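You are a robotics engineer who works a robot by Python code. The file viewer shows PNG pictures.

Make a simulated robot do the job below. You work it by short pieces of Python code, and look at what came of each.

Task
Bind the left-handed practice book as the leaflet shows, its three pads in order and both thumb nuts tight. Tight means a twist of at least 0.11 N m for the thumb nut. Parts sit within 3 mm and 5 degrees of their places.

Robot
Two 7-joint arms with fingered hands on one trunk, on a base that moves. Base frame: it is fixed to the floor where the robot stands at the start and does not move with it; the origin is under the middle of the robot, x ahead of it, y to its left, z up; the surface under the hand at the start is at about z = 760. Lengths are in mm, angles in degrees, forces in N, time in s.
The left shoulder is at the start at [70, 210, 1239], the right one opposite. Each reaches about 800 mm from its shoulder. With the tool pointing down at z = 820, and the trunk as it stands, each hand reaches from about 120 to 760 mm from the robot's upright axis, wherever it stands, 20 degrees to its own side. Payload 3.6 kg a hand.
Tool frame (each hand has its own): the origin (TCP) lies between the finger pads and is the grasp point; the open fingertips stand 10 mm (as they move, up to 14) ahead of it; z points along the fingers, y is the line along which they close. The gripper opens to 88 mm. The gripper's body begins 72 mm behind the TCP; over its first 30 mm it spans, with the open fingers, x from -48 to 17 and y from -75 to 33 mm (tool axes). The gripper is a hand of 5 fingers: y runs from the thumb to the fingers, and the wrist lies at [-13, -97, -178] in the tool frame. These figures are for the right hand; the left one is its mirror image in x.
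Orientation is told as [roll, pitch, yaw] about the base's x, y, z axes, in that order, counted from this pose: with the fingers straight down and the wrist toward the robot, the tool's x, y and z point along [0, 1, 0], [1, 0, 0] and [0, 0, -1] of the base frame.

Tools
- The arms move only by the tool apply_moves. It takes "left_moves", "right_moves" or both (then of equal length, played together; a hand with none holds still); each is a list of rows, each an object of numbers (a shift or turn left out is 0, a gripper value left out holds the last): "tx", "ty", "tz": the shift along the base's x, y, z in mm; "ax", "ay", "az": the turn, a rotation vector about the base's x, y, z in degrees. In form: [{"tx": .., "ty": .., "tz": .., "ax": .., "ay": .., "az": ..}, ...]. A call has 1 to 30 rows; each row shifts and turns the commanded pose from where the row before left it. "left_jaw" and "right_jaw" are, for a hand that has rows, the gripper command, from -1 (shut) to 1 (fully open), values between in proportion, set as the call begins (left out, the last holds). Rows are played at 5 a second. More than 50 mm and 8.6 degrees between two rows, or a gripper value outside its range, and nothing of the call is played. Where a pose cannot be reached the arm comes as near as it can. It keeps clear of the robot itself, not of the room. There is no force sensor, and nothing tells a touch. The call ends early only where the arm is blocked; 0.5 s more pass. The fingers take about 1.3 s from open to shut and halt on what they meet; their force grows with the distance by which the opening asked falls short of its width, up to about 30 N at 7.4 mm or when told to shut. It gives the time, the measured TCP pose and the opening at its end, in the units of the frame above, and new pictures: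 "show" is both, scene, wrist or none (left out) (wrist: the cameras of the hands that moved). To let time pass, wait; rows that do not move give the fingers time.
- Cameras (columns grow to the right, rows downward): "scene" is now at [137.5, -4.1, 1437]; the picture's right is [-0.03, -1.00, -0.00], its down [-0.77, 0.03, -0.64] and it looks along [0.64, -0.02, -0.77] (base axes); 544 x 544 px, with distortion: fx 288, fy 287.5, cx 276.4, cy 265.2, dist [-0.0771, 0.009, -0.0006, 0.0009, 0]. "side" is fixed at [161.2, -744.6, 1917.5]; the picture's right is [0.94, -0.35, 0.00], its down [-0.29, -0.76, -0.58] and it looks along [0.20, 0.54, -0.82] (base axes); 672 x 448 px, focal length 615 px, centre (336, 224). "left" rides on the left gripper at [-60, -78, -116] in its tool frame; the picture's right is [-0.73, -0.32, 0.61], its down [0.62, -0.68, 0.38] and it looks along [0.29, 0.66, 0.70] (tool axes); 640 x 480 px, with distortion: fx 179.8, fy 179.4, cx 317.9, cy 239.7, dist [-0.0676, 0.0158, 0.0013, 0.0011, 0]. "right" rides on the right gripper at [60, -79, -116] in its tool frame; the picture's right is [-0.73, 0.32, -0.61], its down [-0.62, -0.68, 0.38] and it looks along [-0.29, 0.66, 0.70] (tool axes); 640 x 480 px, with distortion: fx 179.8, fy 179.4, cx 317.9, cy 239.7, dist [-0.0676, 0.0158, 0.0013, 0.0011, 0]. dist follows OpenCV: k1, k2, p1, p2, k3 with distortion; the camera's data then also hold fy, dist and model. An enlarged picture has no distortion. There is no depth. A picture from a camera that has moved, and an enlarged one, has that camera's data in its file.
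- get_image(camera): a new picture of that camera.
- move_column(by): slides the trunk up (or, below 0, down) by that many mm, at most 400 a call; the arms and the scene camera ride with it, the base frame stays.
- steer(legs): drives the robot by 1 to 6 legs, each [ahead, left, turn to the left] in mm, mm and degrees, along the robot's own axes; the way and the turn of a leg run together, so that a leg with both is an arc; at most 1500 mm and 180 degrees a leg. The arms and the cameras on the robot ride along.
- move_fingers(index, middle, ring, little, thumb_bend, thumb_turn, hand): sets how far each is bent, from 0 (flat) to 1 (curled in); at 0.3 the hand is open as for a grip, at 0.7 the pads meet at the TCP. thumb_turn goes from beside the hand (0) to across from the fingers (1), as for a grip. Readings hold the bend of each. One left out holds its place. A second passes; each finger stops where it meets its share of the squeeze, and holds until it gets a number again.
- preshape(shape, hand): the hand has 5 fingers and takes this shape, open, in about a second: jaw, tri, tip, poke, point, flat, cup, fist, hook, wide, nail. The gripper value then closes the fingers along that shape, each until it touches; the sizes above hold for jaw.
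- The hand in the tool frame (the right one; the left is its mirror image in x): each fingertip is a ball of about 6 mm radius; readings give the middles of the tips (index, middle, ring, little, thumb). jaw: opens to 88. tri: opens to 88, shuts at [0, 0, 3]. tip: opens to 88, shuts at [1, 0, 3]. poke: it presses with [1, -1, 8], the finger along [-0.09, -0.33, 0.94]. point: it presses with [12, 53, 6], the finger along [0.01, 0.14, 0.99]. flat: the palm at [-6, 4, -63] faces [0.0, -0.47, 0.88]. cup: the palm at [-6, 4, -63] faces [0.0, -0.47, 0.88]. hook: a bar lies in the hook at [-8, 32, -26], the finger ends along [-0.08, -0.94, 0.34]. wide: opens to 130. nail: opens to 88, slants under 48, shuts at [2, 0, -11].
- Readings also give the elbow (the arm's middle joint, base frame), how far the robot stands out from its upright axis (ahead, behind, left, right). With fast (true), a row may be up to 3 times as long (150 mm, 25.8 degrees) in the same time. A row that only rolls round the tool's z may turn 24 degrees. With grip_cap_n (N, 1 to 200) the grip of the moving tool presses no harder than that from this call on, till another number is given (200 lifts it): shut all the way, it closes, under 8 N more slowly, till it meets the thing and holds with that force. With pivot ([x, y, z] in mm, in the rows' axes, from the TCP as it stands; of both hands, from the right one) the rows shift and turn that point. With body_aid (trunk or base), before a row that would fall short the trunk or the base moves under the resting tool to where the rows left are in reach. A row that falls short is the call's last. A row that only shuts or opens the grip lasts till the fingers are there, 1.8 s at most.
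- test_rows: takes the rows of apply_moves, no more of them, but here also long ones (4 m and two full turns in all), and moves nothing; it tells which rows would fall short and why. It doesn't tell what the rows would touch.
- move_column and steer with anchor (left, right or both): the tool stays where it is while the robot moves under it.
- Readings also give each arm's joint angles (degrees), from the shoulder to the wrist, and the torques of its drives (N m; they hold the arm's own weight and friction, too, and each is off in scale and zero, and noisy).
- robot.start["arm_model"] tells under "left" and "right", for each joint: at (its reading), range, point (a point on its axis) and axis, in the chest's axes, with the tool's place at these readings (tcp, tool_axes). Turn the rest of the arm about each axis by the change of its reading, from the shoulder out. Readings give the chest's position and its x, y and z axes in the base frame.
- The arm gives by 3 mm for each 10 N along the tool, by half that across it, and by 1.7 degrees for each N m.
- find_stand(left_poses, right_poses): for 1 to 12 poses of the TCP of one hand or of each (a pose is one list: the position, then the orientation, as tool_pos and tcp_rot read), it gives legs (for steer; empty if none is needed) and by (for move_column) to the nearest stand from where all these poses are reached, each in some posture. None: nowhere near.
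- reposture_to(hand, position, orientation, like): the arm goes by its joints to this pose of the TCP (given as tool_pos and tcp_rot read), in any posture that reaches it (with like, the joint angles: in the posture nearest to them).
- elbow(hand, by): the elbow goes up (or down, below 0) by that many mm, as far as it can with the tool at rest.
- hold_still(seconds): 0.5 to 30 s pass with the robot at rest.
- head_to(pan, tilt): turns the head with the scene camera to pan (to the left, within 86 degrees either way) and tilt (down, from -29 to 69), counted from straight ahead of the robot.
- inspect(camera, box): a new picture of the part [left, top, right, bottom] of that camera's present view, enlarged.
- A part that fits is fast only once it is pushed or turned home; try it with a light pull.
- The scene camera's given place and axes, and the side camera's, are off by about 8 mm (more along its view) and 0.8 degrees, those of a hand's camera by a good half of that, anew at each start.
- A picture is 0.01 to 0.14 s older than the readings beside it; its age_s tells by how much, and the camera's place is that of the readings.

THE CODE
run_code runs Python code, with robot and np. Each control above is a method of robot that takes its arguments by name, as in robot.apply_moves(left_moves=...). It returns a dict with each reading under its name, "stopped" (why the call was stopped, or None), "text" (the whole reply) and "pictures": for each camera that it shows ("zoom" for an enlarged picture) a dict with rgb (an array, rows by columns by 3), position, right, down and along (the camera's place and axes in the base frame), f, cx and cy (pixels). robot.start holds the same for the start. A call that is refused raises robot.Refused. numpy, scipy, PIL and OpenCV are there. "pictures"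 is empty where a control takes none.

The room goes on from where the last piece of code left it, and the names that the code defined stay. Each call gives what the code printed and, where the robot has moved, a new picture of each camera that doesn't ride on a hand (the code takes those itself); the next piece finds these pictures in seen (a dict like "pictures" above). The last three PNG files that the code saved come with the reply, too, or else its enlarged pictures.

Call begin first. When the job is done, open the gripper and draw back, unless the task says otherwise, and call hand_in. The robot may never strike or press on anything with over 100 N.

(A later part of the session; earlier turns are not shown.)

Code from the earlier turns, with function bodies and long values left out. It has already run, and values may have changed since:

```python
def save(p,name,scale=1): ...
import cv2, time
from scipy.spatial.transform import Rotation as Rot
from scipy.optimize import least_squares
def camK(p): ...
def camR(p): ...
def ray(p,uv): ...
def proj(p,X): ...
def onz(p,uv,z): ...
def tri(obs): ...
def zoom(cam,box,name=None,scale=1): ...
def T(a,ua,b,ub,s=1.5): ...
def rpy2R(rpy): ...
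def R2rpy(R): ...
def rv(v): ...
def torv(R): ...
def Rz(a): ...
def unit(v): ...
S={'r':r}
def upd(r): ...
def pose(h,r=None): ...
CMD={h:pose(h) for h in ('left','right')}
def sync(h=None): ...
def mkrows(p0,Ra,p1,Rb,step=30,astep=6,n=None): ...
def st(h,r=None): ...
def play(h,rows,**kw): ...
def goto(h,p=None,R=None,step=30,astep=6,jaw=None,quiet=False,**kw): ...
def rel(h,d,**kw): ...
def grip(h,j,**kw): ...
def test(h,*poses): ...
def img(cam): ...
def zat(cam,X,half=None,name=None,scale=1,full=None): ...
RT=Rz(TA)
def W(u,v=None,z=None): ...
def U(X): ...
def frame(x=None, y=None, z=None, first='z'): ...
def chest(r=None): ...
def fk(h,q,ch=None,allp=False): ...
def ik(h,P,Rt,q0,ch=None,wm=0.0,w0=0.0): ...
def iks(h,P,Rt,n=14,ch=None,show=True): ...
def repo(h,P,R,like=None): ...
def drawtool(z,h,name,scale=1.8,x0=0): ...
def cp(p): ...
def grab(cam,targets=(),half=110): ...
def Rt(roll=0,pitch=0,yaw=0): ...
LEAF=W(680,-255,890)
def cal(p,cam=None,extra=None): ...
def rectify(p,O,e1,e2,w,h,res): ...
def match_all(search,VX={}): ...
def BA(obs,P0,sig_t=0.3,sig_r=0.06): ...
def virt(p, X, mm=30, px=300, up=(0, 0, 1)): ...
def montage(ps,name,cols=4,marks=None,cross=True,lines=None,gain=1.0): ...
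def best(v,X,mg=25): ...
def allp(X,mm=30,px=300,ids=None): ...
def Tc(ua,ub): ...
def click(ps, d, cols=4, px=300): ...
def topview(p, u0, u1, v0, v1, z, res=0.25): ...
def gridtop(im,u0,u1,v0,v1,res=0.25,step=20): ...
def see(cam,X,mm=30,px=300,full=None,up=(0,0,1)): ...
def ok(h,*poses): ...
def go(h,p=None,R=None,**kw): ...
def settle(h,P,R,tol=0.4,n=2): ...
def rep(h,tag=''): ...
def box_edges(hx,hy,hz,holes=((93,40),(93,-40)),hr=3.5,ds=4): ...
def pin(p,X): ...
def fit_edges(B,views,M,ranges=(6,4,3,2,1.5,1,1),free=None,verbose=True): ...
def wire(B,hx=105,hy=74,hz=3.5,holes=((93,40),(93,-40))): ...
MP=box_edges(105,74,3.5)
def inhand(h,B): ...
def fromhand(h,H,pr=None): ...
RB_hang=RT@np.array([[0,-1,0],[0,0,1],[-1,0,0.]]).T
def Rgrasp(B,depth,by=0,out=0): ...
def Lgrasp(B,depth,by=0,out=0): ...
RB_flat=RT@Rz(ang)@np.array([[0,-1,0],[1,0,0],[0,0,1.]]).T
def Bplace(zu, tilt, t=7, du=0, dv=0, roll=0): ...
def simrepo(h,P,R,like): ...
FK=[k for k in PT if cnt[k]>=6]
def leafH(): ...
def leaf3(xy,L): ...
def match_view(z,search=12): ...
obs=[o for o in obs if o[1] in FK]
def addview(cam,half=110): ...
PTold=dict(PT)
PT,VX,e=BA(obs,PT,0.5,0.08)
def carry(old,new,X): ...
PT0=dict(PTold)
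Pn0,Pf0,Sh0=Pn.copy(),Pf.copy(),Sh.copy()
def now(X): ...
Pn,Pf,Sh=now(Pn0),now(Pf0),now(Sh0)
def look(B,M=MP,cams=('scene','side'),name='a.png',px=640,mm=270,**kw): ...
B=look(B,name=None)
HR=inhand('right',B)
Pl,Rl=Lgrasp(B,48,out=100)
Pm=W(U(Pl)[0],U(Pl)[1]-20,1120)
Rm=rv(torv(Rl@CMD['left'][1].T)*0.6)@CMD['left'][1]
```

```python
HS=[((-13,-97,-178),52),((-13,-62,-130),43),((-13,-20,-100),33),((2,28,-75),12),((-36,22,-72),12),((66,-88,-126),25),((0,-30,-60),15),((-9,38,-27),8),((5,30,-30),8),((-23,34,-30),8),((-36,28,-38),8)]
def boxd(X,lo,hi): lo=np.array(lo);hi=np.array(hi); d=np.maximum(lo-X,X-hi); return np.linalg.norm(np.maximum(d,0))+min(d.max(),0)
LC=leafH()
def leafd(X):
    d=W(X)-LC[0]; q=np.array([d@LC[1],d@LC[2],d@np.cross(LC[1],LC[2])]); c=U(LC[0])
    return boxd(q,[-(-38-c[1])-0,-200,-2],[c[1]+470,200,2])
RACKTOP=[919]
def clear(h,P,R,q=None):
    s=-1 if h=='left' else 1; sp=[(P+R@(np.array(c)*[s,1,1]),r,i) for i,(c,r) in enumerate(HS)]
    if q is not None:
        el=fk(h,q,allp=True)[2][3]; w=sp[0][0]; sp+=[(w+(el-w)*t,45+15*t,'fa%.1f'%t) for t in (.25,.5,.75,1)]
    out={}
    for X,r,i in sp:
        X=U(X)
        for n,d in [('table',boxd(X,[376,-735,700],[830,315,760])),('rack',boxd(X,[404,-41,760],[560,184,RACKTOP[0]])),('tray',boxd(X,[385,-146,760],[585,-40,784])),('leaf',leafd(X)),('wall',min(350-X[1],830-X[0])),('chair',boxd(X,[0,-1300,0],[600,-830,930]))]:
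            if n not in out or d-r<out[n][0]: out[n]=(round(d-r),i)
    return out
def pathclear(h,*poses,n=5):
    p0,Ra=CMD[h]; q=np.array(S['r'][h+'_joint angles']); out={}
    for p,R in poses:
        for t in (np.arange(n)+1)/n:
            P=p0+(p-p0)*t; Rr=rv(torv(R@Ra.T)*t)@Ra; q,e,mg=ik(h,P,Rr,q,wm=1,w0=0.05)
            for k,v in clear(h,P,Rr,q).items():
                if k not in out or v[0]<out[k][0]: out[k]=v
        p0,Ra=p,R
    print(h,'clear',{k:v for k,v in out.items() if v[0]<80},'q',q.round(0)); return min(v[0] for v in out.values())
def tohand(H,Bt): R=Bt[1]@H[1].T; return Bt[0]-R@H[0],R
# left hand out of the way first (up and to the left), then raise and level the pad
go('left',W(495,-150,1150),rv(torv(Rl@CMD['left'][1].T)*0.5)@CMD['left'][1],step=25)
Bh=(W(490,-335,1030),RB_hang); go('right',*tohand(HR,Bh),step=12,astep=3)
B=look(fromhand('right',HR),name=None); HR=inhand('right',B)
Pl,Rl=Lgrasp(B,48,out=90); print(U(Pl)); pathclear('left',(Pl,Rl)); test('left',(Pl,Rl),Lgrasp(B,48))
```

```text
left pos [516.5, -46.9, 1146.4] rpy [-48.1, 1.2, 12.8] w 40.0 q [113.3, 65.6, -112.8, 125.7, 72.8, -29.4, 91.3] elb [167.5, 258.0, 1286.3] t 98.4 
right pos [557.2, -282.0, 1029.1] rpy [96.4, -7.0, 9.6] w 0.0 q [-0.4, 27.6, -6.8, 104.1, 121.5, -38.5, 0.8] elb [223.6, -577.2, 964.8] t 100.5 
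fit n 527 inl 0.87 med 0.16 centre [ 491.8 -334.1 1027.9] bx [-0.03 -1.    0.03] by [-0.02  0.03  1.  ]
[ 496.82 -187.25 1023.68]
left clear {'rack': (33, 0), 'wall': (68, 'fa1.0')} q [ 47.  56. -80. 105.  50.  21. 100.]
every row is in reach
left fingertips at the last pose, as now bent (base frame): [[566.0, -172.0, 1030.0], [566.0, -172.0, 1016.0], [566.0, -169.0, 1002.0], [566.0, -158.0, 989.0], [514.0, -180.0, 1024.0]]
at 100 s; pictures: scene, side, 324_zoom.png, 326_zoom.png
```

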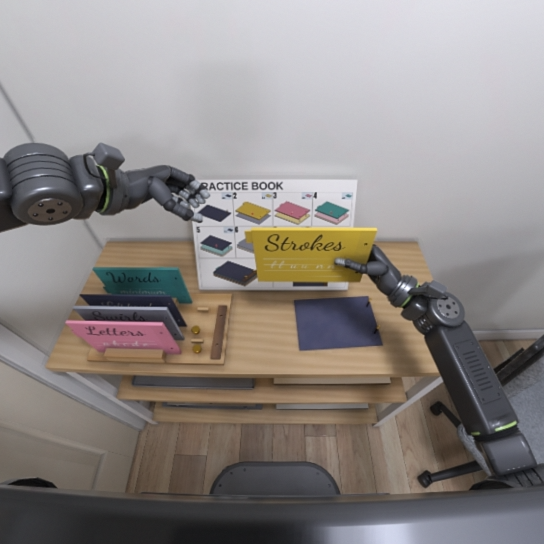

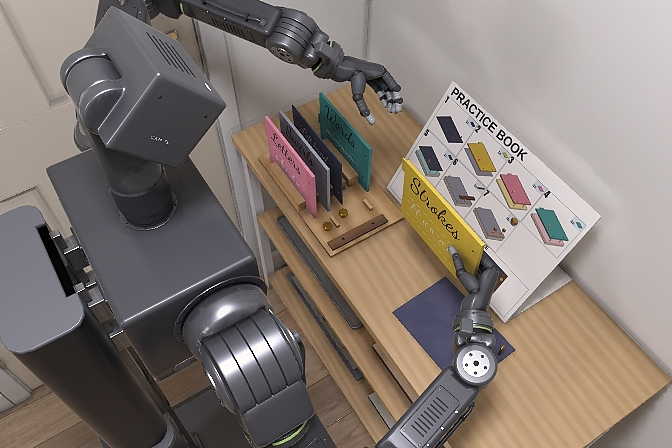

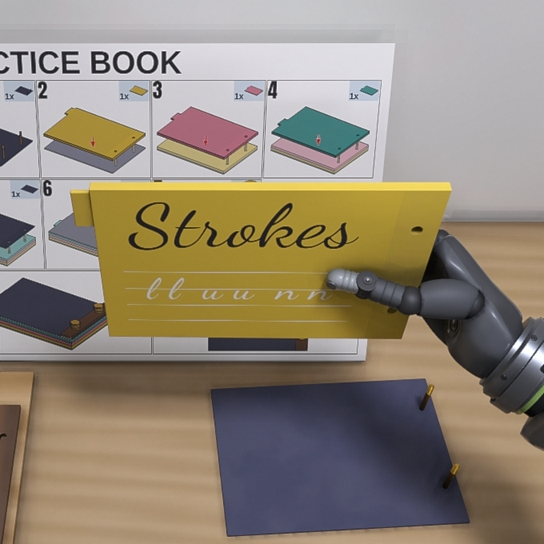

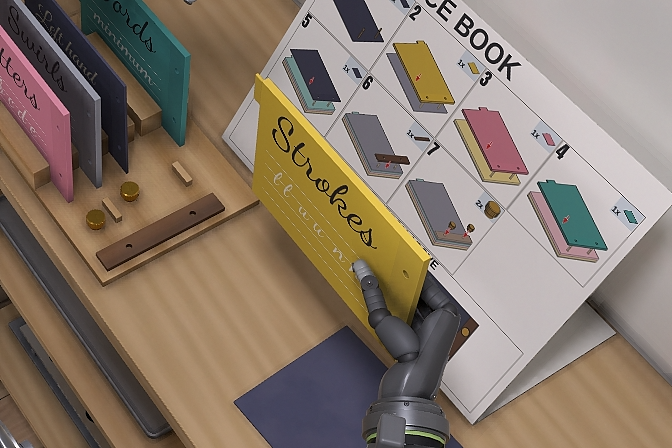

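```python
go('left',*Lgrasp(B,50,by=6,out=90),step=25); rep('left'); addview('left')
B=look(B,name=None,cams=('scene','side','left'))
go('left',*Lgrasp(B,50,by=6,out=70)); go('left',*Lgrasp(B,50,by=6),step=12); rep('left')
B=look(B,cams=('scene','side','left')); print(inhand('left',B))
```

```text
left pos [525.3, -85.7, 1028.0] rpy [-91.7, -1.2, 9.8] w 40.0 q [38.2, 55.2, -68.2, 106.4, 36.6, 16.2, 109.6] elb [164.6, 225.4, 1092.2] t 103.3 
 meas [ 497.34 -189.58 1028.  ] cmd [ 496.65 -189.07 1029.73] d [ 0.69 -0.51 -1.73] rot [-0.06 -0.1   0.13] q [38.2, 55.2, -68.2, 106.4, 36.6, 16.2, 109.6] 103.3
left view 19 18
fit n 641 inl 0.79 med 0.17 centre [ 492.04 -334.35 1027.93] bx [-0.04 -1.    0.02] by [-0.01  0.02  1.  ]
left pos [530.2, -106.3, 1028.8] rpy [-91.2, -0.5, 9.7] w 40.0 q [37.1, 52.4, -66.2, 107.3, 37.4, 12.0, 107.5] elb [169.0, 215.0, 1079.4] t 104.1 
left pos [541.4, -174.1, 1031.2] rpy [-91.2, -0.6, 9.7] w 40.0 q [30.8, 39.6, -58.2, 107.7, 36.3, 0.6, 100.3] elb [184.3, 165.0, 1029.8] t 105.8 
 meas [ 495.33 -279.41 1031.2 ] cmd [ 493.94 -279.25 1032.63] d [ 1.39 -0.16 -1.43] rot [0.16 0.02 0.13] q [30.8, 39.6, -58.2, 107.7, 36.3, 0.6, 100.3] 105.8
fit n 714 inl 0.64 med 0.25 centre [ 491.14 -334.71 1029.51] bx [-0.03 -1.    0.02] by [-0.01  0.02  1.  ]
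(array([ 2.82, -2.37, 55.36]), array([[ 0., -1.,  0.],
       [ 0., -0., -1.],
       [ 1.,  0.,  0.]]))
at 106 s; pictures: scene, side, a.png
```

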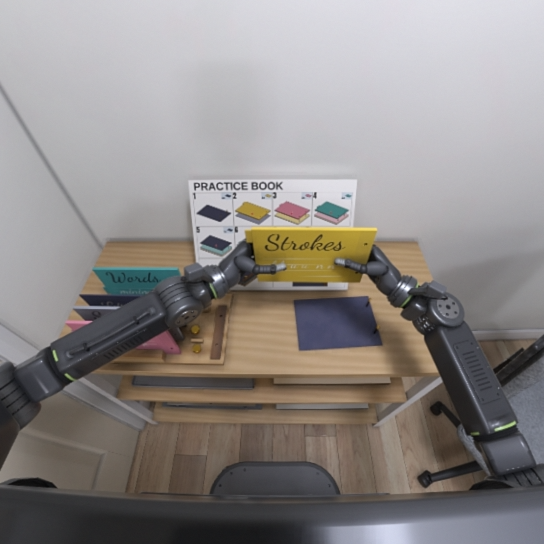

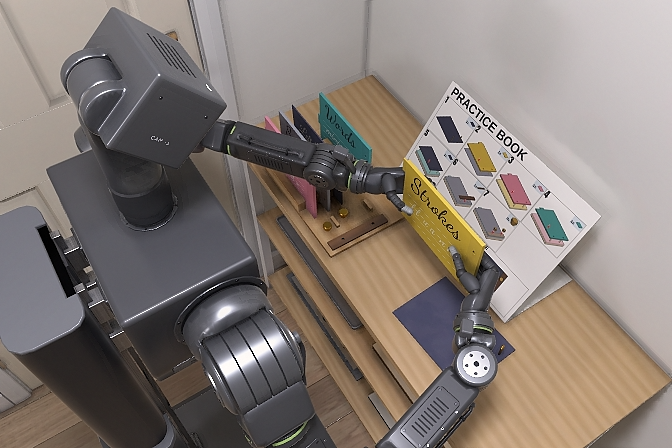

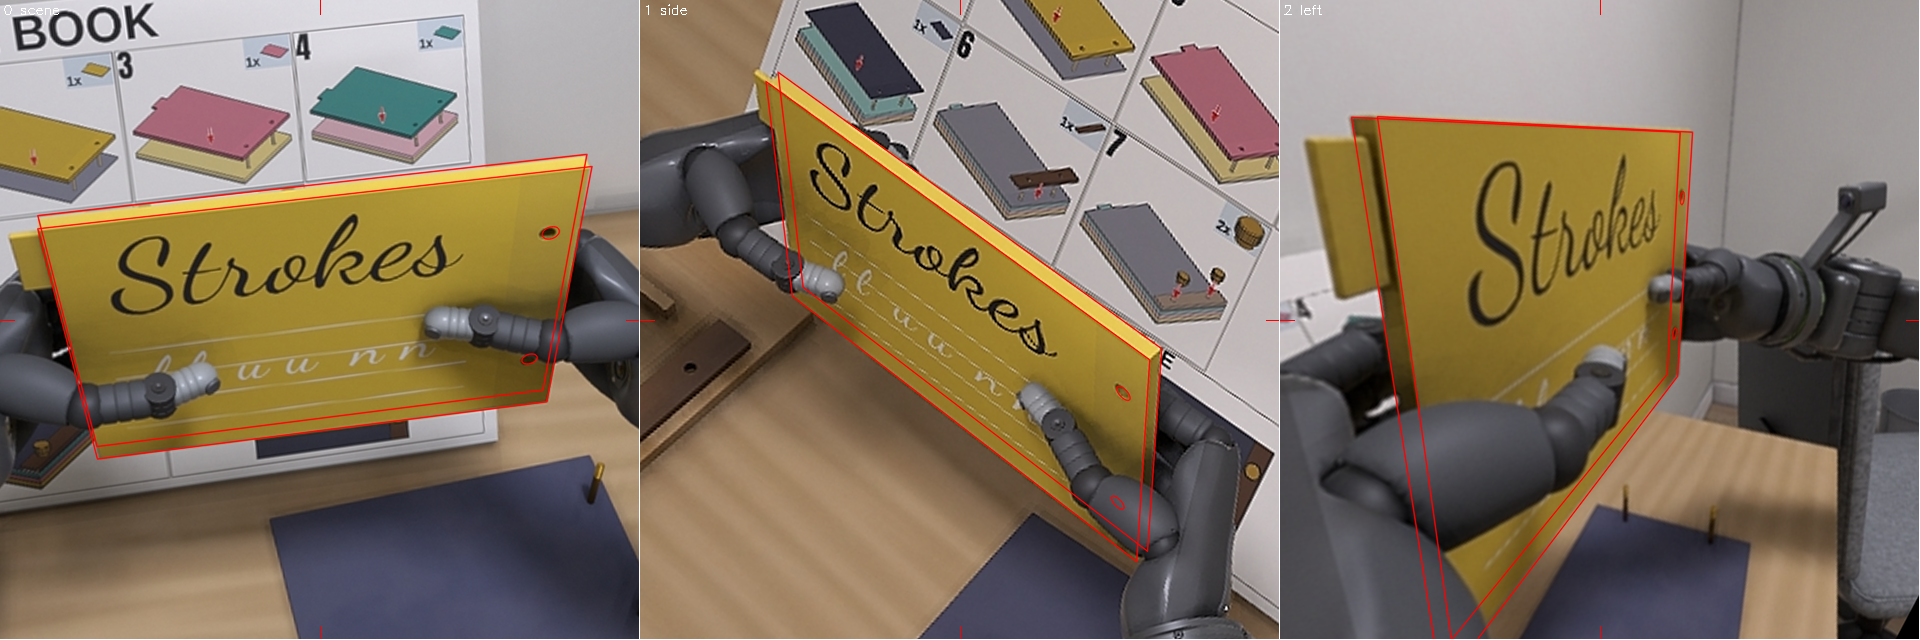

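```python
addview('left')
grip('left',-1); upd(robot.hold_still(seconds=0.5))
grip('right',-0.1)
p,R=CMD['right']; go('right',p-R[:,2]*110,step=30)
HL=inhand('left',look(B,name=None))
p,R=CMD['left']; Pt=W(500,-300,1000); Rt_=Lgrasp((B[0],RB_flat),50)[1]
pathclear('left',(Pt,Rt_)); go('left',Pt,Rt_,step=20,astep=7)
upd(robot.hold_still(seconds=0.5))
B=look(fromhand('left',HL),cams=('scene','side','right'),ranges=(14,10,8,6,4,3,2,1.5,1,1)); HL=inhand('left',B); print(HL, S['r']['left_fingertips'])
```

```text
left view 20 21
left width 0.1 bend [0.68, 0.71, 0.71, 0.72, 0.67, 1.0] tips [[-6.2, 3.6, 3.8], [8.3, 3.0, 3.2], [23.4, 2.5, 0.1], [35.8, 0.9, -10.2], [-0.6, -10.5, 2.0]]
right width 39.6 bend [0.52, 0.52, 0.52, 0.52, 0.52, 1.0] tips [[5.3, 25.8, 2.9], [-9.4, 25.6, 2.8], [-23.9, 25.7, -0.3], [-34.8, 27.8, -9.2], [0.7, -27.1, 1.7]]
right pos [578.0, -389.6, 1016.2] rpy [96.9, -6.8, 9.7] w 39.7 q [-1.8, 32.4, 5.3, 92.4, 132.3, -54.6, -4.7] elb [223.1, -605.4, 979.8] t 112.0 
fit n 320 inl 0.54 med 0.35 centre [ 491.03 -335.53 1028.7 ] bx [-0.03 -1.   -0.04] by [ 0.01 -0.04  1.  ]
left clear {'rack': (79, 'fa0.2')} q [ 46.  32. -57.  98.  87. -57. 138.]
left pos [551.5, -196.7, 998.3] rpy [12.5, 89.7, 117.3] w 0.1 q [48.1, 33.0, -59.7, 99.1, 88.2, -55.2, 139.3] elb [261.0, 150.8, 1072.7] t 115.2 
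fit n 845 inl 0.72 med 0.24 centre [ 495.14 -356.01  997.54] bx [-0.02 -1.   -0.07] by [ 0.99 -0.01 -0.15]
(array([ 8.48,  0.35, 51.73]), array([[ 0.07, -0.99, -0.14],
       [ 0.07,  0.15, -0.99],
       [ 1.  ,  0.06,  0.08]])) [[-4.0, 3.9, 3.9], [9.4, 3.5, 2.3], [24.5, 2.2, 0.5], [35.4, -1.5, -10.9], [-0.5, -10.0, 2.6]]
at 116 s; pictures: scene, side, a.png
```

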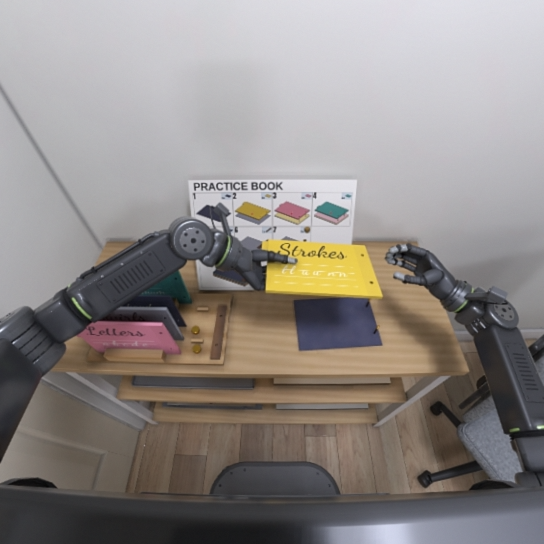

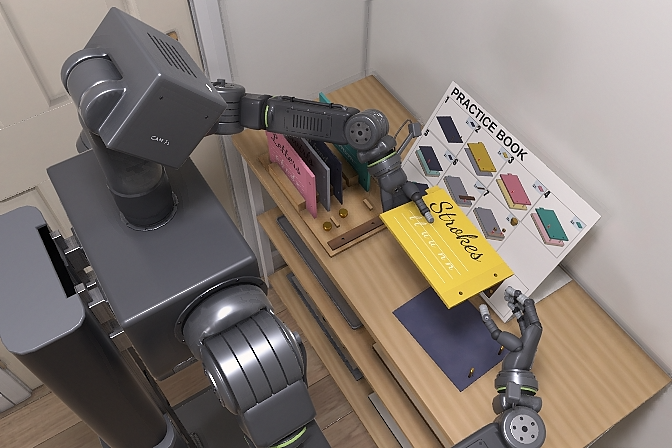

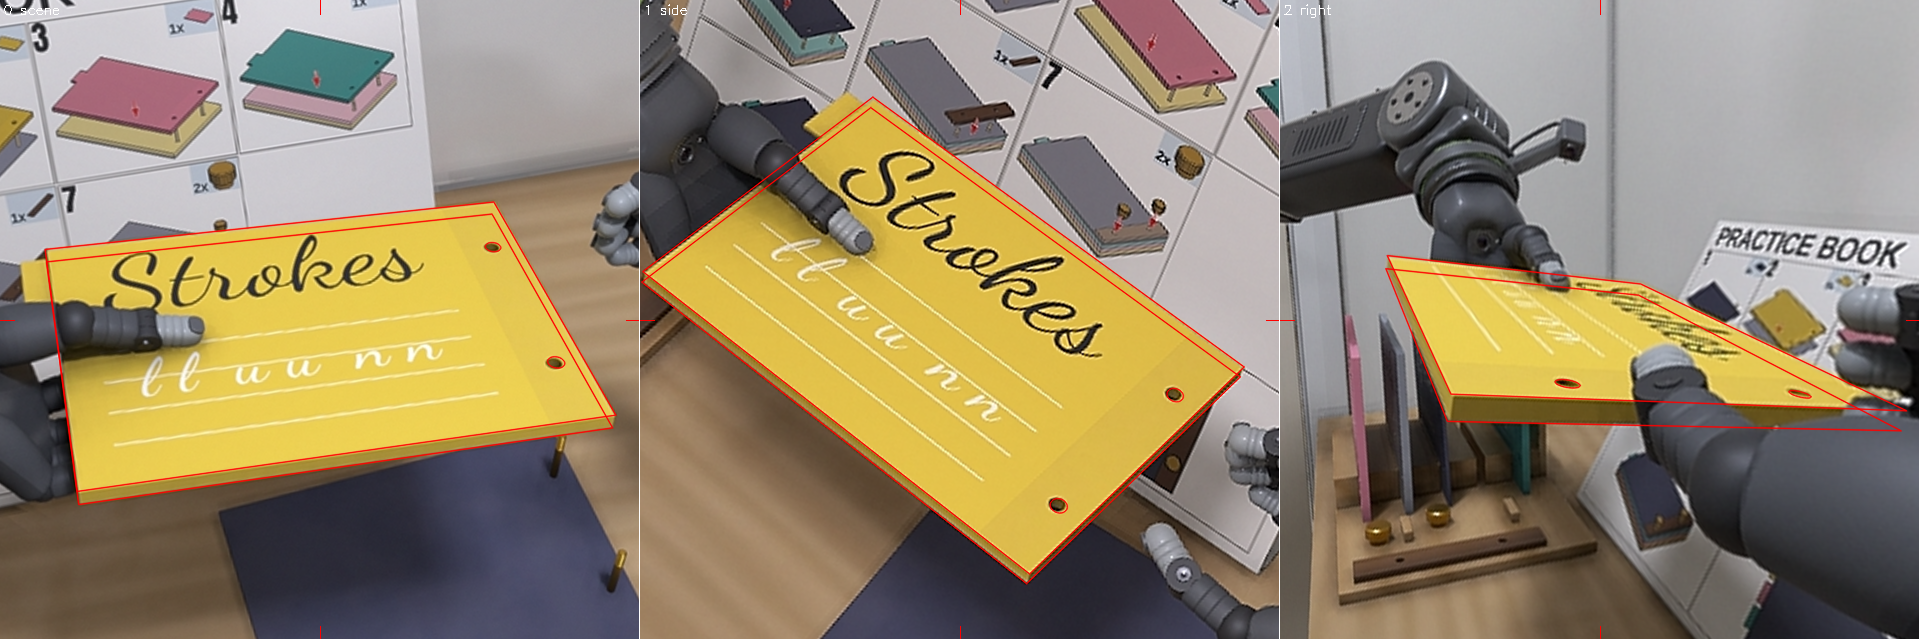

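```python
addview('left'); addview('right'); addview('side',90)
PTold=dict(PT); PT,VX,e=BA(obs,PT,0.5,0.08); print('shift',U(np.mean([PT[k]-PTold[k] for k in FK],0)))
Pn,Pf,Sh=now(Pn0),now(Pf0),now(Sh0); print(U(Pn),U(Pf))
B=look(B,name=None); HL=inhand('left',B)
def lowest(h,P,R):
    s=-1 if h=='left' else 1
    return [(i,U(P+R@(np.array(c)*[s,1,1])-[0,0,r]).round(0)) for i,(c,r) in enumerate(HS) if i in (3,4,7,8,9,10)]
for tilt in (3,5,7,9): print(tilt,lowest('left',*tohand(HL,Bplace(790,tilt))))
ps=[see(c,X,24) for c in ('scene','side','right') for X in (Pn,Pf)]; montage(ps,'a.png',marks=[Pn,Pf],cols=6)
```

```text
left view 21 29
right view 22 15
side view 23 43
scene [-0.12 -0.02  0.3   9.64  6.51  1.09]
side [ 0.08 -0.06  0.14  1.15  4.04  7.76]
left [  0.04   0.02   0.15   3.84  -0.93 -11.13]
right [-0.11 -0.02 -0.34 -0.77  2.99 -4.6 ]
0 right 77 med 0.05 [-0.03 -0.06 -0.08 -0.51  0.26 -0.12]
1 right 78 med 0.06 [-0.07  0.02  0.15  0.05 -0.04  0.09]
2 right 84 med 0.05 [ 0.04 -0.06  0.01  0.58  0.01  0.05]
3 right 73 med 0.06 [ 0.   -0.05  0.01  0.13 -0.14 -0.41]
4 right 72 med 0.07 [ 0.04  0.11 -0.05  0.18 -0.48  0.05]
5 right 27 med 0.06 [ 0.06  0.06  0.06  0.01 -0.47 -0.21]
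7 right 76 med 0.06 [ 0.1   0.02 -0.09  0.29 -0.02 -0.03]
8 side 79 med 0.07 [ 0.    0.   -0.   -0.02  0.    0.06]
9 scene 102 med 0.08 [ 0.01 -0.    0.02  0.18  0.02  0.12]
10 left 82 med 0.08 [-0.04 -0.02  0.05  0.25 -0.38  0.03]
11 left 57 med 0.07 [-0.   -0.04 -0.03 -0.4  -0.53 -0.14]
12 left 59 med 0.06 [0.01 0.03 0.07 0.02 0.03 0.34]
13 left 69 med 0.06 [ 0.05  0.15  0.02  1.08  0.01 -0.41]
14 left 88 med 0.06 [-0.   -0.13 -0.06 -0.53  0.36  0.69]
15 scene 105 med 0.07 [ 0.   -0.02 -0.02 -0.22 -0.01 -0.06]
16 right 39 med 0.07 [-0.14 -0.03 -0.02 -0.56  0.8   0.33]
17 left 20 med 0.07 [ 0.02  0.04  0.02  0.2  -0.05 -0.49]
18 scene 13 med 0.07 [-0.01  0.02  0.    0.07  0.01 -0.06]
19 left 18 med 0.12 [-0.08 -0.08 -0.01 -0.69  0.78 -0.14]
20 left 21 med 0.05 [ 0.01  0.04 -0.04  0.04  0.03  0.42]
21 left 29 med 0.03 [ 0.04  0.02 -0.02  0.04 -0.25 -0.34]
22 right 15 med 0.08 [-0.   -0.01  0.01 -0.17  0.09  0.24]
23 side 43 med 0.05 [-0.   -0.    0.    0.02  0.01 -0.04]
shift [0.23 0.53 0.54]
[ 467.53 -518.47  802.64] [ 547.26 -513.86  802.61]
fit n 562 inl 0.89 med 0.17 centre [ 495.22 -355.85  997.45] bx [-0.02 -1.   -0.07] by [ 0.99 -0.01 -0.15]
3 [(3, array([ 500., -297.,  758.])), (4, array([ 463., -305.,  758.])), (7, array([ 497., -346.,  751.])), (8, array([ 509., -341.,  761.])), (9, array([ 482., -345.,  753.])), (10, array([ 468., -338.,  757.]))]
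5 [(3, array([ 500., -296.,  765.])), (4, array([ 463., -304.,  766.])), (7, array([ 497., -345.,  757.])), (8, array([ 509., -341.,  767.])), (9, array([ 482., -344.,  759.])), (10, array([ 468., -338.,  763.]))]
7 [(3, array([ 500., -296.,  773.])), (4, array([ 463., -304.,  773.])), (7, array([ 497., -344.,  763.])), (8, array([ 509., -340.,  773.])), (9, array([ 482., -343.,  765.])), (10, array([ 468., -337.,  770.]))]
9 [(3, array([ 500., -296.,  781.])), (4, array([ 463., -304.,  781.])), (7, array([ 497., -344.,  769.])), (8, array([ 509., -340.,  780.])), (9, array([ 482., -343.,  771.])), (10, array([ 468., -337.,  776.]))]
at 116 s; pictures: a.png
```

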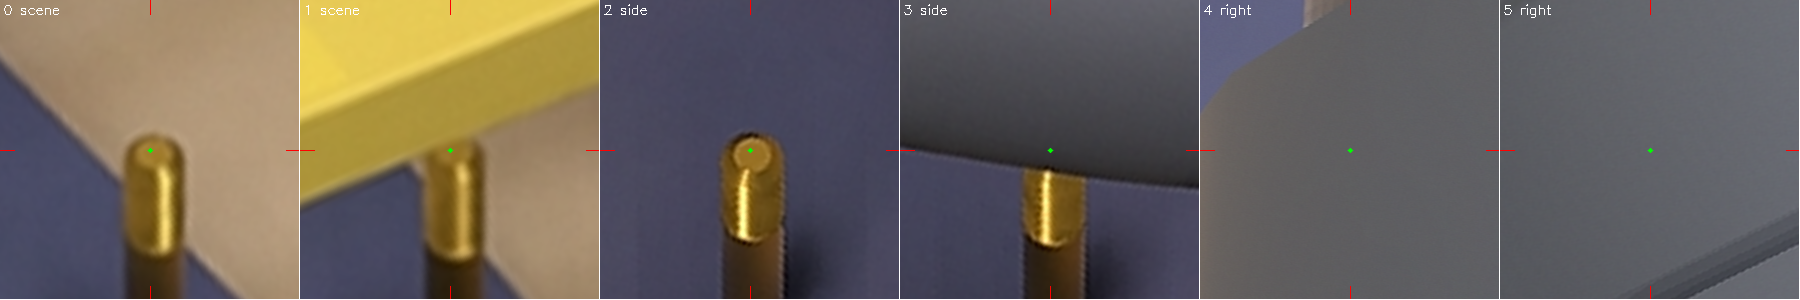

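```python
grip('right',-0.7)
Rcam=frame(z=[0,1,-0.3],y=[1,0,0]); Pcam=W(570,-600,835)
Pm=W(540,-600,960)
pathclear('right',(Pm,Rcam),(Pcam,Rcam)); ok('right',(Pm,Rcam),(Pcam,Rcam))
go('right',Pm,Rcam); go('right',Pcam,Rcam,step=20)
go('left',CMD['left'][0]+W(0,40,0))
ps=[see(c,X,24) for X in (Pn,Pf) for c in ('scene','side','right') ]; montage(ps,'a.png',marks=[Pn,Pf],cols=3)
```

```text
right width 11.8 bend [0.64, 0.64, 0.64, 0.64, 0.66, 1.0] tips [[4.6, 12.2, 3.6], [-9.9, 11.8, 2.2], [-23.3, 12.8, 0.5], [-34.6, 14.9, -9.8], [0.7, -12.9, 3.0]]
right clear {'table': (43, 10), 'chair': (4, 0)} q [ 41.  30. -12.  11. 117. -76. -41.]
right hand would fall short: row 6 (row 6: joint 6 at its end (1 is at the shoulder); short by 25.0 mm and 0.0 degrees; the last pose is in reach with the trunk moved by -150.0 mm; with body_aid the robot looks for a place from which the rows are in reach)
Traceback (most recent call last):
  File "code41", line 5, in <module>
    pathclear('right',(Pm,Rcam),(Pcam,Rcam)); ok('right',(Pm,Rcam),(Pcam,Rcam))
                                              ~~^^^^^^^^^^^^^^^^^^^^^^^^^^^^^^^
  File "code21", line 15, in ok
    if 'short' in t: print(t); raise RuntimeError('unreachable')
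                               ^^^^^^^^^^^^^^^^^^^^^^^^^^^^^^^^^
RuntimeError: unreachable
at 118 s; pictures: scene, side
```

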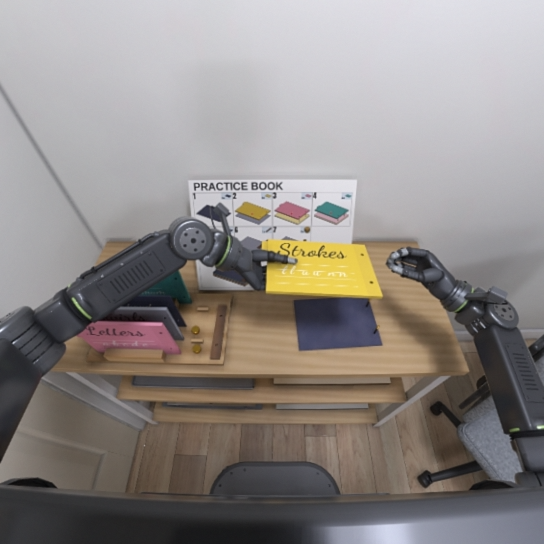

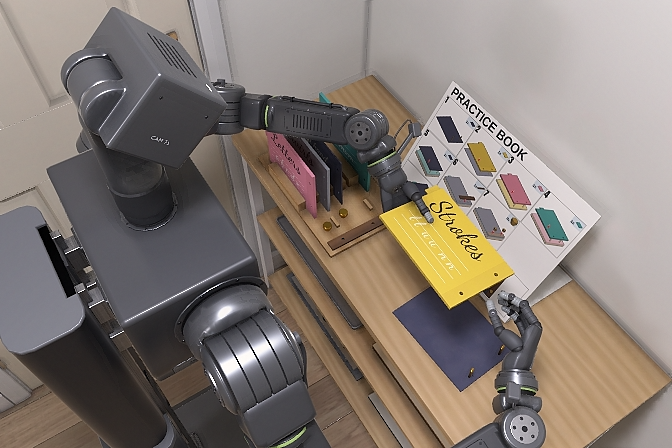

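```python
def camof(h,P,R):
    s=-1 if h=='left' else 1; return P+R@[60*s,-79,-116]
def segd(a,b,X):
    t=np.clip((X-a)@(b-a)/((b-a)@(b-a)),0,1); return np.linalg.norm(a+t*(b-a)-X)
SIDE=cal(img('side'),'side')['position']
res=[]; q0=np.array(S['r']['right_joint angles'])
for yaw in (0,20,40):
  for dn in (0.2,0.5,0.9):
    for ro in (0,-25):
      for pu,pv in ((500,-600),(540,-590),(470,-590)):
        R=Rz(-yaw)@frame(z=[0,1,-dn],y=[1,0,0])@rv([0,0,ro]); P=W(pu,pv,825)
        q,e,mg=ik('right',P,R,q0,wm=2); cl=clear('right',P,R,q); C=camof('right',P,R); d=(Pn+Pf)/2-C
        el=fk('right',q,allp=True)[2][3]; w=P+R@[-13,-97,-178]
        occ=min(segd(SIDE,Pn,w+(el-w)*t)-55 for t in (0,.3,.6,1)); occ=min(occ,segd(SIDE,Pn,C)-25)
        if e<1 and mg>8 and min(v[0] for v in cl.values())>15: res.append((round(np.degrees(np.arcsin(-unit(d)[2]))),round(np.linalg.norm(d)),round(occ),round(mg),yaw,dn,ro,pu,pv,U(C).round(0),q.round(0)))
for x in sorted(res,key=lambda x:x[0])[:25]: print(x)
```

```text
(18, 216, 101, 25, 40, 0.2, -25, 470, -590, array([ 325., -612.,  868.]), array([ -5.,   8.,  30.,  70., 122., -56., -56.]))
(24, 226, 99, 22, 20, 0.5, -25, 470, -590, array([ 347., -646.,  896.]), array([ -4.,  27.,  14.,  68., 120., -59., -51.]))
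(26, 213, 95, 21, 20, 0.5, -25, 500, -600, array([ 377., -656.,  896.]), array([  4.,  28.,  12.,  59., 120., -60., -52.]))
(26, 213, 77, 35, 40, 0.5, -25, 470, -590, array([ 335., -600.,  896.]), array([-11.,  12.,  25.,  84., 107., -42., -44.]))
(27, 229, 100, 25, 20, 0.2, 0, 470, -590, array([ 361., -659.,  907.]), array([ -5.,  23.,  17.,  69., 116., -56., -22.]))
(28, 218, 101, 24, 20, 0.2, 0, 500, -600, array([ 391., -669.,  907.]), array([  2.,  25.,  15.,  61., 116., -57., -23.]))
(28, 219, 76, 33, 40, 0.2, 0, 470, -590, array([ 344., -617.,  907.]), array([-12.,  10.,  25.,  84., 106., -38., -17.]))
(29, 194, 63, 36, 40, 0.5, -25, 500, -600, array([ 365., -610.,  896.]), array([ -5.,  13.,  24.,  78., 106., -43., -44.]))
(30, 230, 95, 19, 0, 0.9, -25, 470, -590, array([ 373., -662.,  918.]), array([  7.,  43., -10.,  63., 124., -62., -56.]))
(30, 183, 79, 21, 20, 0.5, -25, 540, -590, array([ 417., -646.,  896.]), array([ 13.,  26.,   9.,  50., 117., -60., -54.]))
(31, 202, 68, 34, 40, 0.2, 0, 500, -600, array([ 374., -627.,  907.]), array([ -6.,  11.,  25.,  78., 105., -39., -16.]))
(32, 220, 71, 33, 20, 0.9, -25, 470, -590, array([ 354., -625.,  918.]), array([ -8.,  31.,  11.,  81., 104., -48., -39.]))
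(33, 192, 91, 24, 20, 0.2, 0, 540, -590, array([ 431., -659.,  907.]), array([ 11.,  23.,  13.,  52., 113., -57., -25.]))
(34, 229, 93, 21, 0, 0.5, 0, 470, -590, array([ 391., -667.,  931.]), array([  3.,  41.,  -5.,  64., 120., -60., -27.]))
(34, 206, 67, 32, 20, 0.9, -25, 500, -600, array([ 384., -635.,  918.]), array([ -1.,  32.,   8.,  74., 105., -49., -41.]))
(34, 207, 48, 46, 40, 0.9, -25, 470, -590, array([ 349., -583.,  918.]), array([-17.,  23.,  14.,  95.,  84., -28., -19.]))
(35, 223, 68, 36, 20, 0.5, 0, 470, -590, array([ 369., -635.,  931.]), array([-10.,  28.,  14.,  82., 101., -45., -11.]))
(35, 162, 37, 36, 40, 0.5, -25, 540, -590, array([ 405., -600.,  896.]), array([  1.,  13.,  22.,  72., 104., -41., -45.]))
(36, 197, 92, 13, 0, 0.9, -25, 540, -590, array([ 443., -662.,  918.]), array([ 28.,  38., -20.,  39., 123., -68., -61.]))
(37, 211, 72, 35, 20, 0.5, 0, 500, -600, array([ 399., -645.,  931.]), array([ -3.,  29.,  11.,  75., 101., -46., -12.]))
(37, 173, 49, 34, 40, 0.2, 0, 540, -590, array([ 414., -617.,  907.]), array([  0.,  11.,  22.,  72., 103., -37., -17.]))
(37, 212, 44, 47, 40, 0.5, 0, 470, -590, array([ 360., -598.,  931.]), array([-19.,  24.,  11.,  95.,  81., -21.,  14.]))
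(38, 189, 34, 47, 40, 0.9, -25, 500, -600, array([ 379., -593.,  918.]), array([-11.,  24.,  13.,  89.,  85., -29., -19.]))
(39, 203, 100, 17, 0, 0.5, 0, 540, -590, array([ 461., -667.,  931.]), array([ 24.,  36., -14.,  41., 119., -64., -32.]))
(40, 179, 55, 32, 20, 0.9, -25, 540, -590, array([ 424., -625.,  918.]), array([  7.,  31.,   4.,  67., 103., -49., -41.]))
at 118 s; pictures: none, as the robot has not moved
```

```python
Rcam=Rz(-20)@frame(z=[0,1,-0.5],y=[1,0,0])@rv([0,0,-25]); Pcam=W(535,-592,820)
Pm=W(520,-600,950)
pathclear('right',(Pm,Rcam),(Pcam,Rcam)); ok('right',(Pm,Rcam),(Pcam,Rcam))
go('right',Pm,Rcam); go('right',Pcam,Rcam,step=20)
go('left',CMD['left'][0]+W(0,40,0))
ps=[see(c,X,24) for X in (Pn,Pf) for c in ('scene','side','right') ]; montage(ps,'a.png',marks=[Pn,Pf],cols=3)
save(img('right'),'b.png',1.5)
```

```text
right clear {'table': (40, 0), 'chair': (38, 0)} q [ 13.  26.   9.  49. 118. -61. -55.]
right pos [630.0, -483.1, 948.9] rpy [61.1, -22.1, 3.4] w 11.8 q [-1.9, 38.2, 11.2, 85.2, 116.7, -48.8, -27.0] elb [227.8, -635.4, 1002.8] t 119.6 
right pos [643.1, -471.4, 819.4] rpy [61.1, -22.2, 3.3] w 11.8 q [11.5, 26.3, 9.7, 51.2, 117.5, -60.4, -54.0] elb [278.8, -566.6, 976.0] t 121.5 
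left pos [543.8, -155.5, 998.5] rpy [15.2, 89.6, 120.0] w 0.1 q [46.2, 38.5, -56.9, 100.6, 92.9, -56.7, 134.4] elb [236.8, 174.9, 1072.7] t 122.9
at 123 s; pictures: scene, side, a.png, b.png
```

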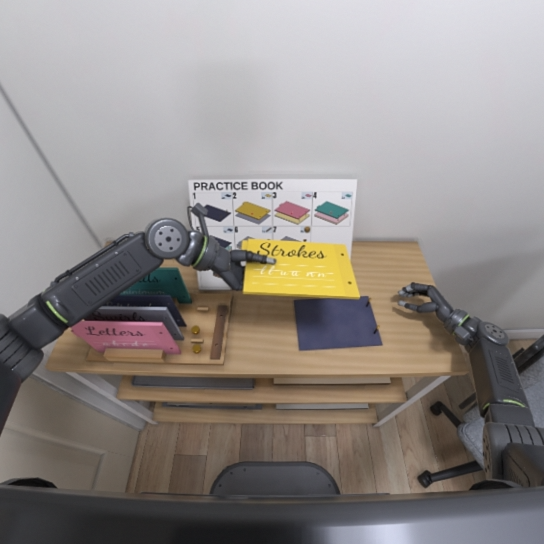

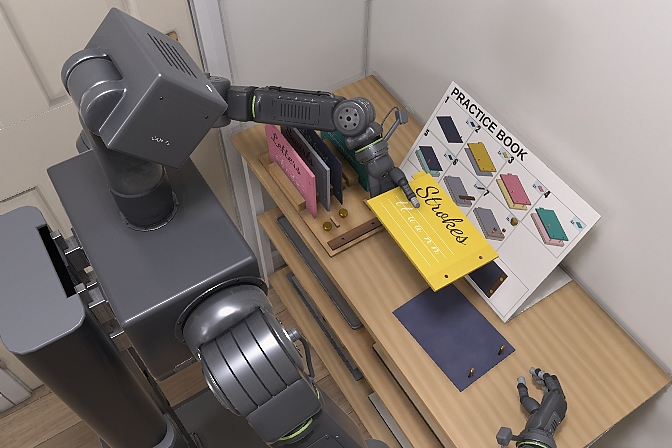

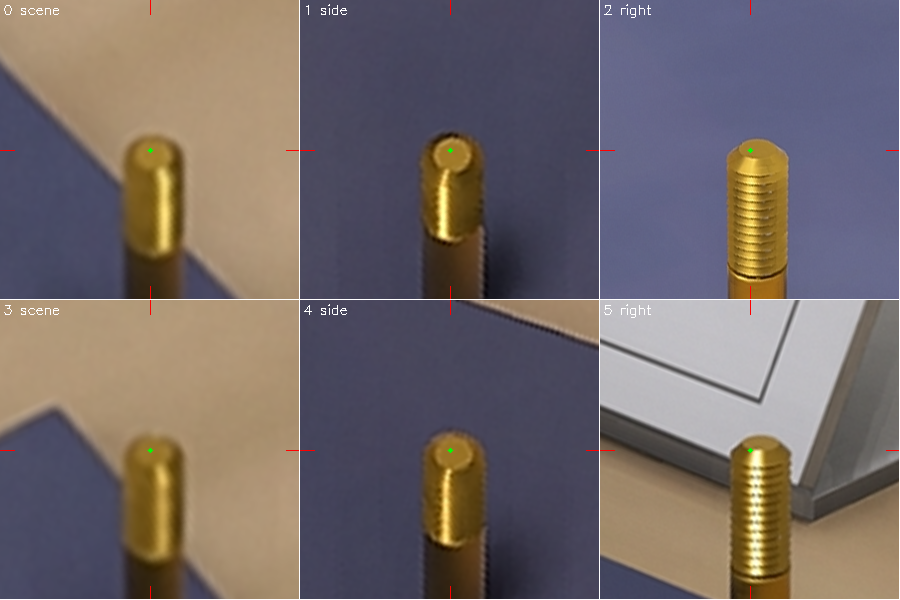

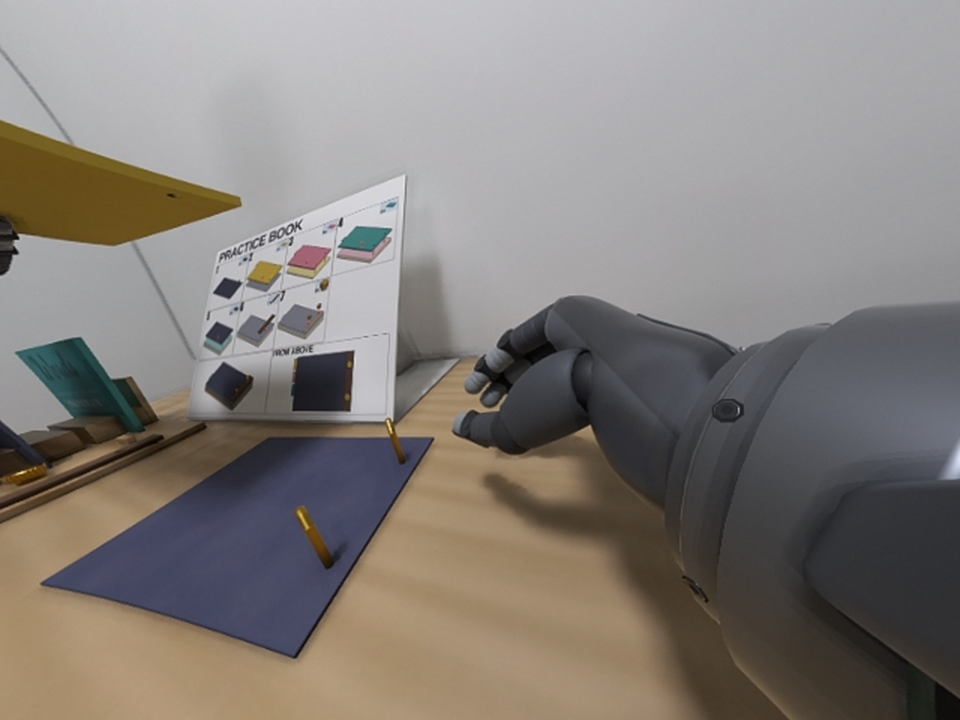

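```python
CUR={}
def reg(cam,half=None,verbose=False):
    f=img(cam); z=cp(zat(cam,LEAF+[0,0,-30],half or {'scene':75,'side':100}.get(cam,100),full=f)); z['cam']=cam
    o=match_view(z,10)
    if len(o)<8: CUR[cam]=np.zeros(6); print(cam,'no reg',len(o)); return
    X=np.array([PT[k] for _,k,_ in o]); uv=np.array([u for _,_,u in o])
    pr=np.array([.08]*3+[.5]*3)*(0.2 if cam=='side' else 1)
    def f(x):
        c=cal(z,extra=x); sc=((X-c['position'])@c['along'])/c['f']; return np.r_[((pin(c,X)-uv)*sc[:,None]).ravel()/0.2,x/pr]
    s=least_squares(f,np.zeros(6),loss='soft_l1'); CUR[cam]=s.x
    if verbose: print(cam,len(o),s.x)
def see(cam,X,mm=30,px=300,full=None,up=(0,0,1)):
    full=full or img(cam); ex=CUR.get(cam); c=cal(full,cam,ex); H,Wd=full['rgb'].shape[:2]
    v=virt(c,X,mm,8,up); a=v['right']*mm/2; b=v['down']*mm/2
    cs=np.array([X+a+b,X+a-b,X-a+b,X-a-b]); cs=cs[(cs-c['position'])@c['along']>10]
    uv=np.clip(proj(c,cs),0,[Wd,H]); lo,hi=uv.min(0),uv.max(0); m=(lo+hi)/2
    hw=min(Wd/2,max((hi-lo)[0]/2*1.1+3,((hi-lo)[1]/2*1.1+3)*Wd/H,Wd/12)); hh=hw*H/Wd
    u=np.clip(m[0],hw,Wd-hw); w=np.clip(m[1],hh,H-hh)
    z=cal(cp(zoom(cam,[round(u-hw),round(w-hh),round(u+hw),round(w+hh)])),cam,ex)
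    q=virt(z,X,mm,px,up); q['src']=z; q['id']=''; return q
def upd(r): S['r']=r; CUR.clear(); return r
t0=time.time()
for c in ('scene','side','right'): reg(c,verbose=True)
print(time.time()-t0)
ps=[see(c,X,24) for X in (Pn,Pf) for c in ('scene','side','right') ]; montage(ps,'a.png',marks=[Pn,Pf],cols=3)
```

```text
scene 39 [-0.01  0.02 -0.    0.1  -0.04  0.34]
side 45 [-0.    0.    0.    0.    0.01 -0.01]
right 75 [-0.1   0.07  0.   -0.64  0.83  0.2 ]
8.621447801589966
at 123 s; pictures: a.png
```

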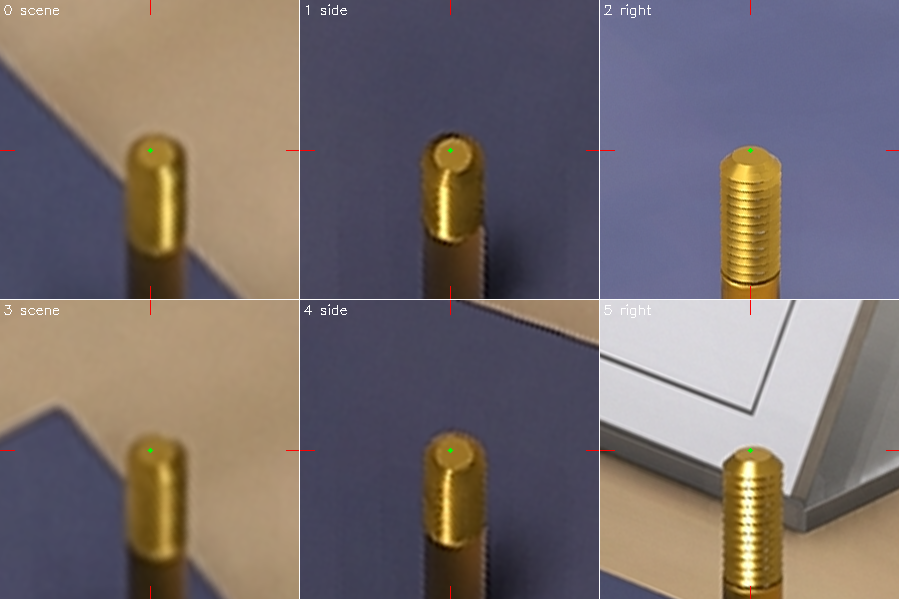

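```python
Pn=click(ps,[(156,153),(453,155),(751,157)],3); Pf=click(ps,[(156,452),(454,454),(752,454)],3); print(np.linalg.norm(Pf-Pn))
ang=np.degrees(np.arctan2(*(U(Pf-Pn)[[1,0]]))); RB_flat=RT@Rz(ang)@np.array([[0,-1,0],[1,0,0],[0,0,1.]]).T; ZP=(Pn[2]+Pf[2])/2; print(ang,ZP)
def holes(B,t=7):
    # offsets of the holes' undersides from the post tips: (toward holes side, toward far side, up)
    c,R=B; return np.array([RB_flat.T@(c+R@[93,s*40,-t/2]-P) for s,P in((-1,Pn),(1,Pf))])
def measure(B,M=MP,t=7,cams=('scene','side','right'),name='a.png',ranges=(4,3,2,1.5,1,0.8,0.8)):
    for c in cams:
        if c!='side': reg(c)
    vs=[see(c,B[0],270,900) for c in cams]+[see(c,B[0]+B[1]@[85,0,0],170,900) for c in cams]
    B=fit_edges(B,vs,M,ranges=ranges)
    print('holes near/far (right,far,up):',holes(B,t).round(2).tolist(),'tilt %.1f'%np.degrees(np.arcsin(-B[1][2,0])))
    if name:
        ps=[virt(v['src'],P+[0,0,3],44,320) for P in (Pn,Pf) for v in vs[len(cams):]]
        montage(ps,name,cols=len(cams),marks=[Pn,Pf],lines=wire(B,hz=t/2),cross=False)
    return B
T1=tohand(HL,Bplace(ZP+70,5)); T2=tohand(HL,Bplace(ZP+15,6))
pathclear('left',T1,T2); ok('left',T1,T2)
go('left',*T1,step=25); B=look(fromhand('left',HL),name=None); HL=inhand('left',B)
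go('left',*tohand(HL,Bplace(ZP+15,6)),step=12)
B=measure(fromhand('left',HL)); HL=inhand('left',B); print(HL); save(img('right'),'b.png',1.5)
```

```text
[ 467.37 -518.84  802.21] err [0.12 0.07 0.07]
[ 547.07 -514.26  802.43] err [0.09 0.08 0.02]
79.82433634613962
3.290192048165137 802.3192191926505
left clear {'table': (28, 7), 'rack': (35, 'fa0.5')} q [ 37.  16. -67.  74.  75. -36. 124.]
left pos [569.5, -266.2, 882.9] rpy [-83.6, 81.6, 24.9] w 0.1 q [40.4, 19.6, -67.2, 84.1, 70.7, -39.0, 135.3] elb [266.1, 84.5, 1019.8] t 124.9 
fit n 588 inl 0.87 med 0.14 centre [ 504.01 -427.79  880.27] bx [ 0.07 -0.99 -0.12] by [1.   0.07 0.03]
left pos [568.6, -265.6, 830.0] rpy [-85.8, 83.5, 22.2] w 0.1 q [36.9, 15.7, -66.3, 72.7, 79.6, -36.4, 120.7] elb [257.0, 61.2, 1006.3] t 126.5 
fit n 1347 inl 0.84 med 0.16 centre [ 502.26 -427.07  827.79] bx [ 0.07 -0.99 -0.12] by [1.   0.07 0.  ]
holes near/far (right,far,up): [[2.66, 0.87, 11.14], [2.04, 1.05, 11.27]] tilt 6.7
(array([ 7.35,  0.96, 52.1 ]), array([[ 0.06, -0.99, -0.1 ],
       [ 0.1 ,  0.11, -0.99],
       [ 0.99,  0.05,  0.11]]))
at 127 s; pictures: scene, side, a.png, b.png
```

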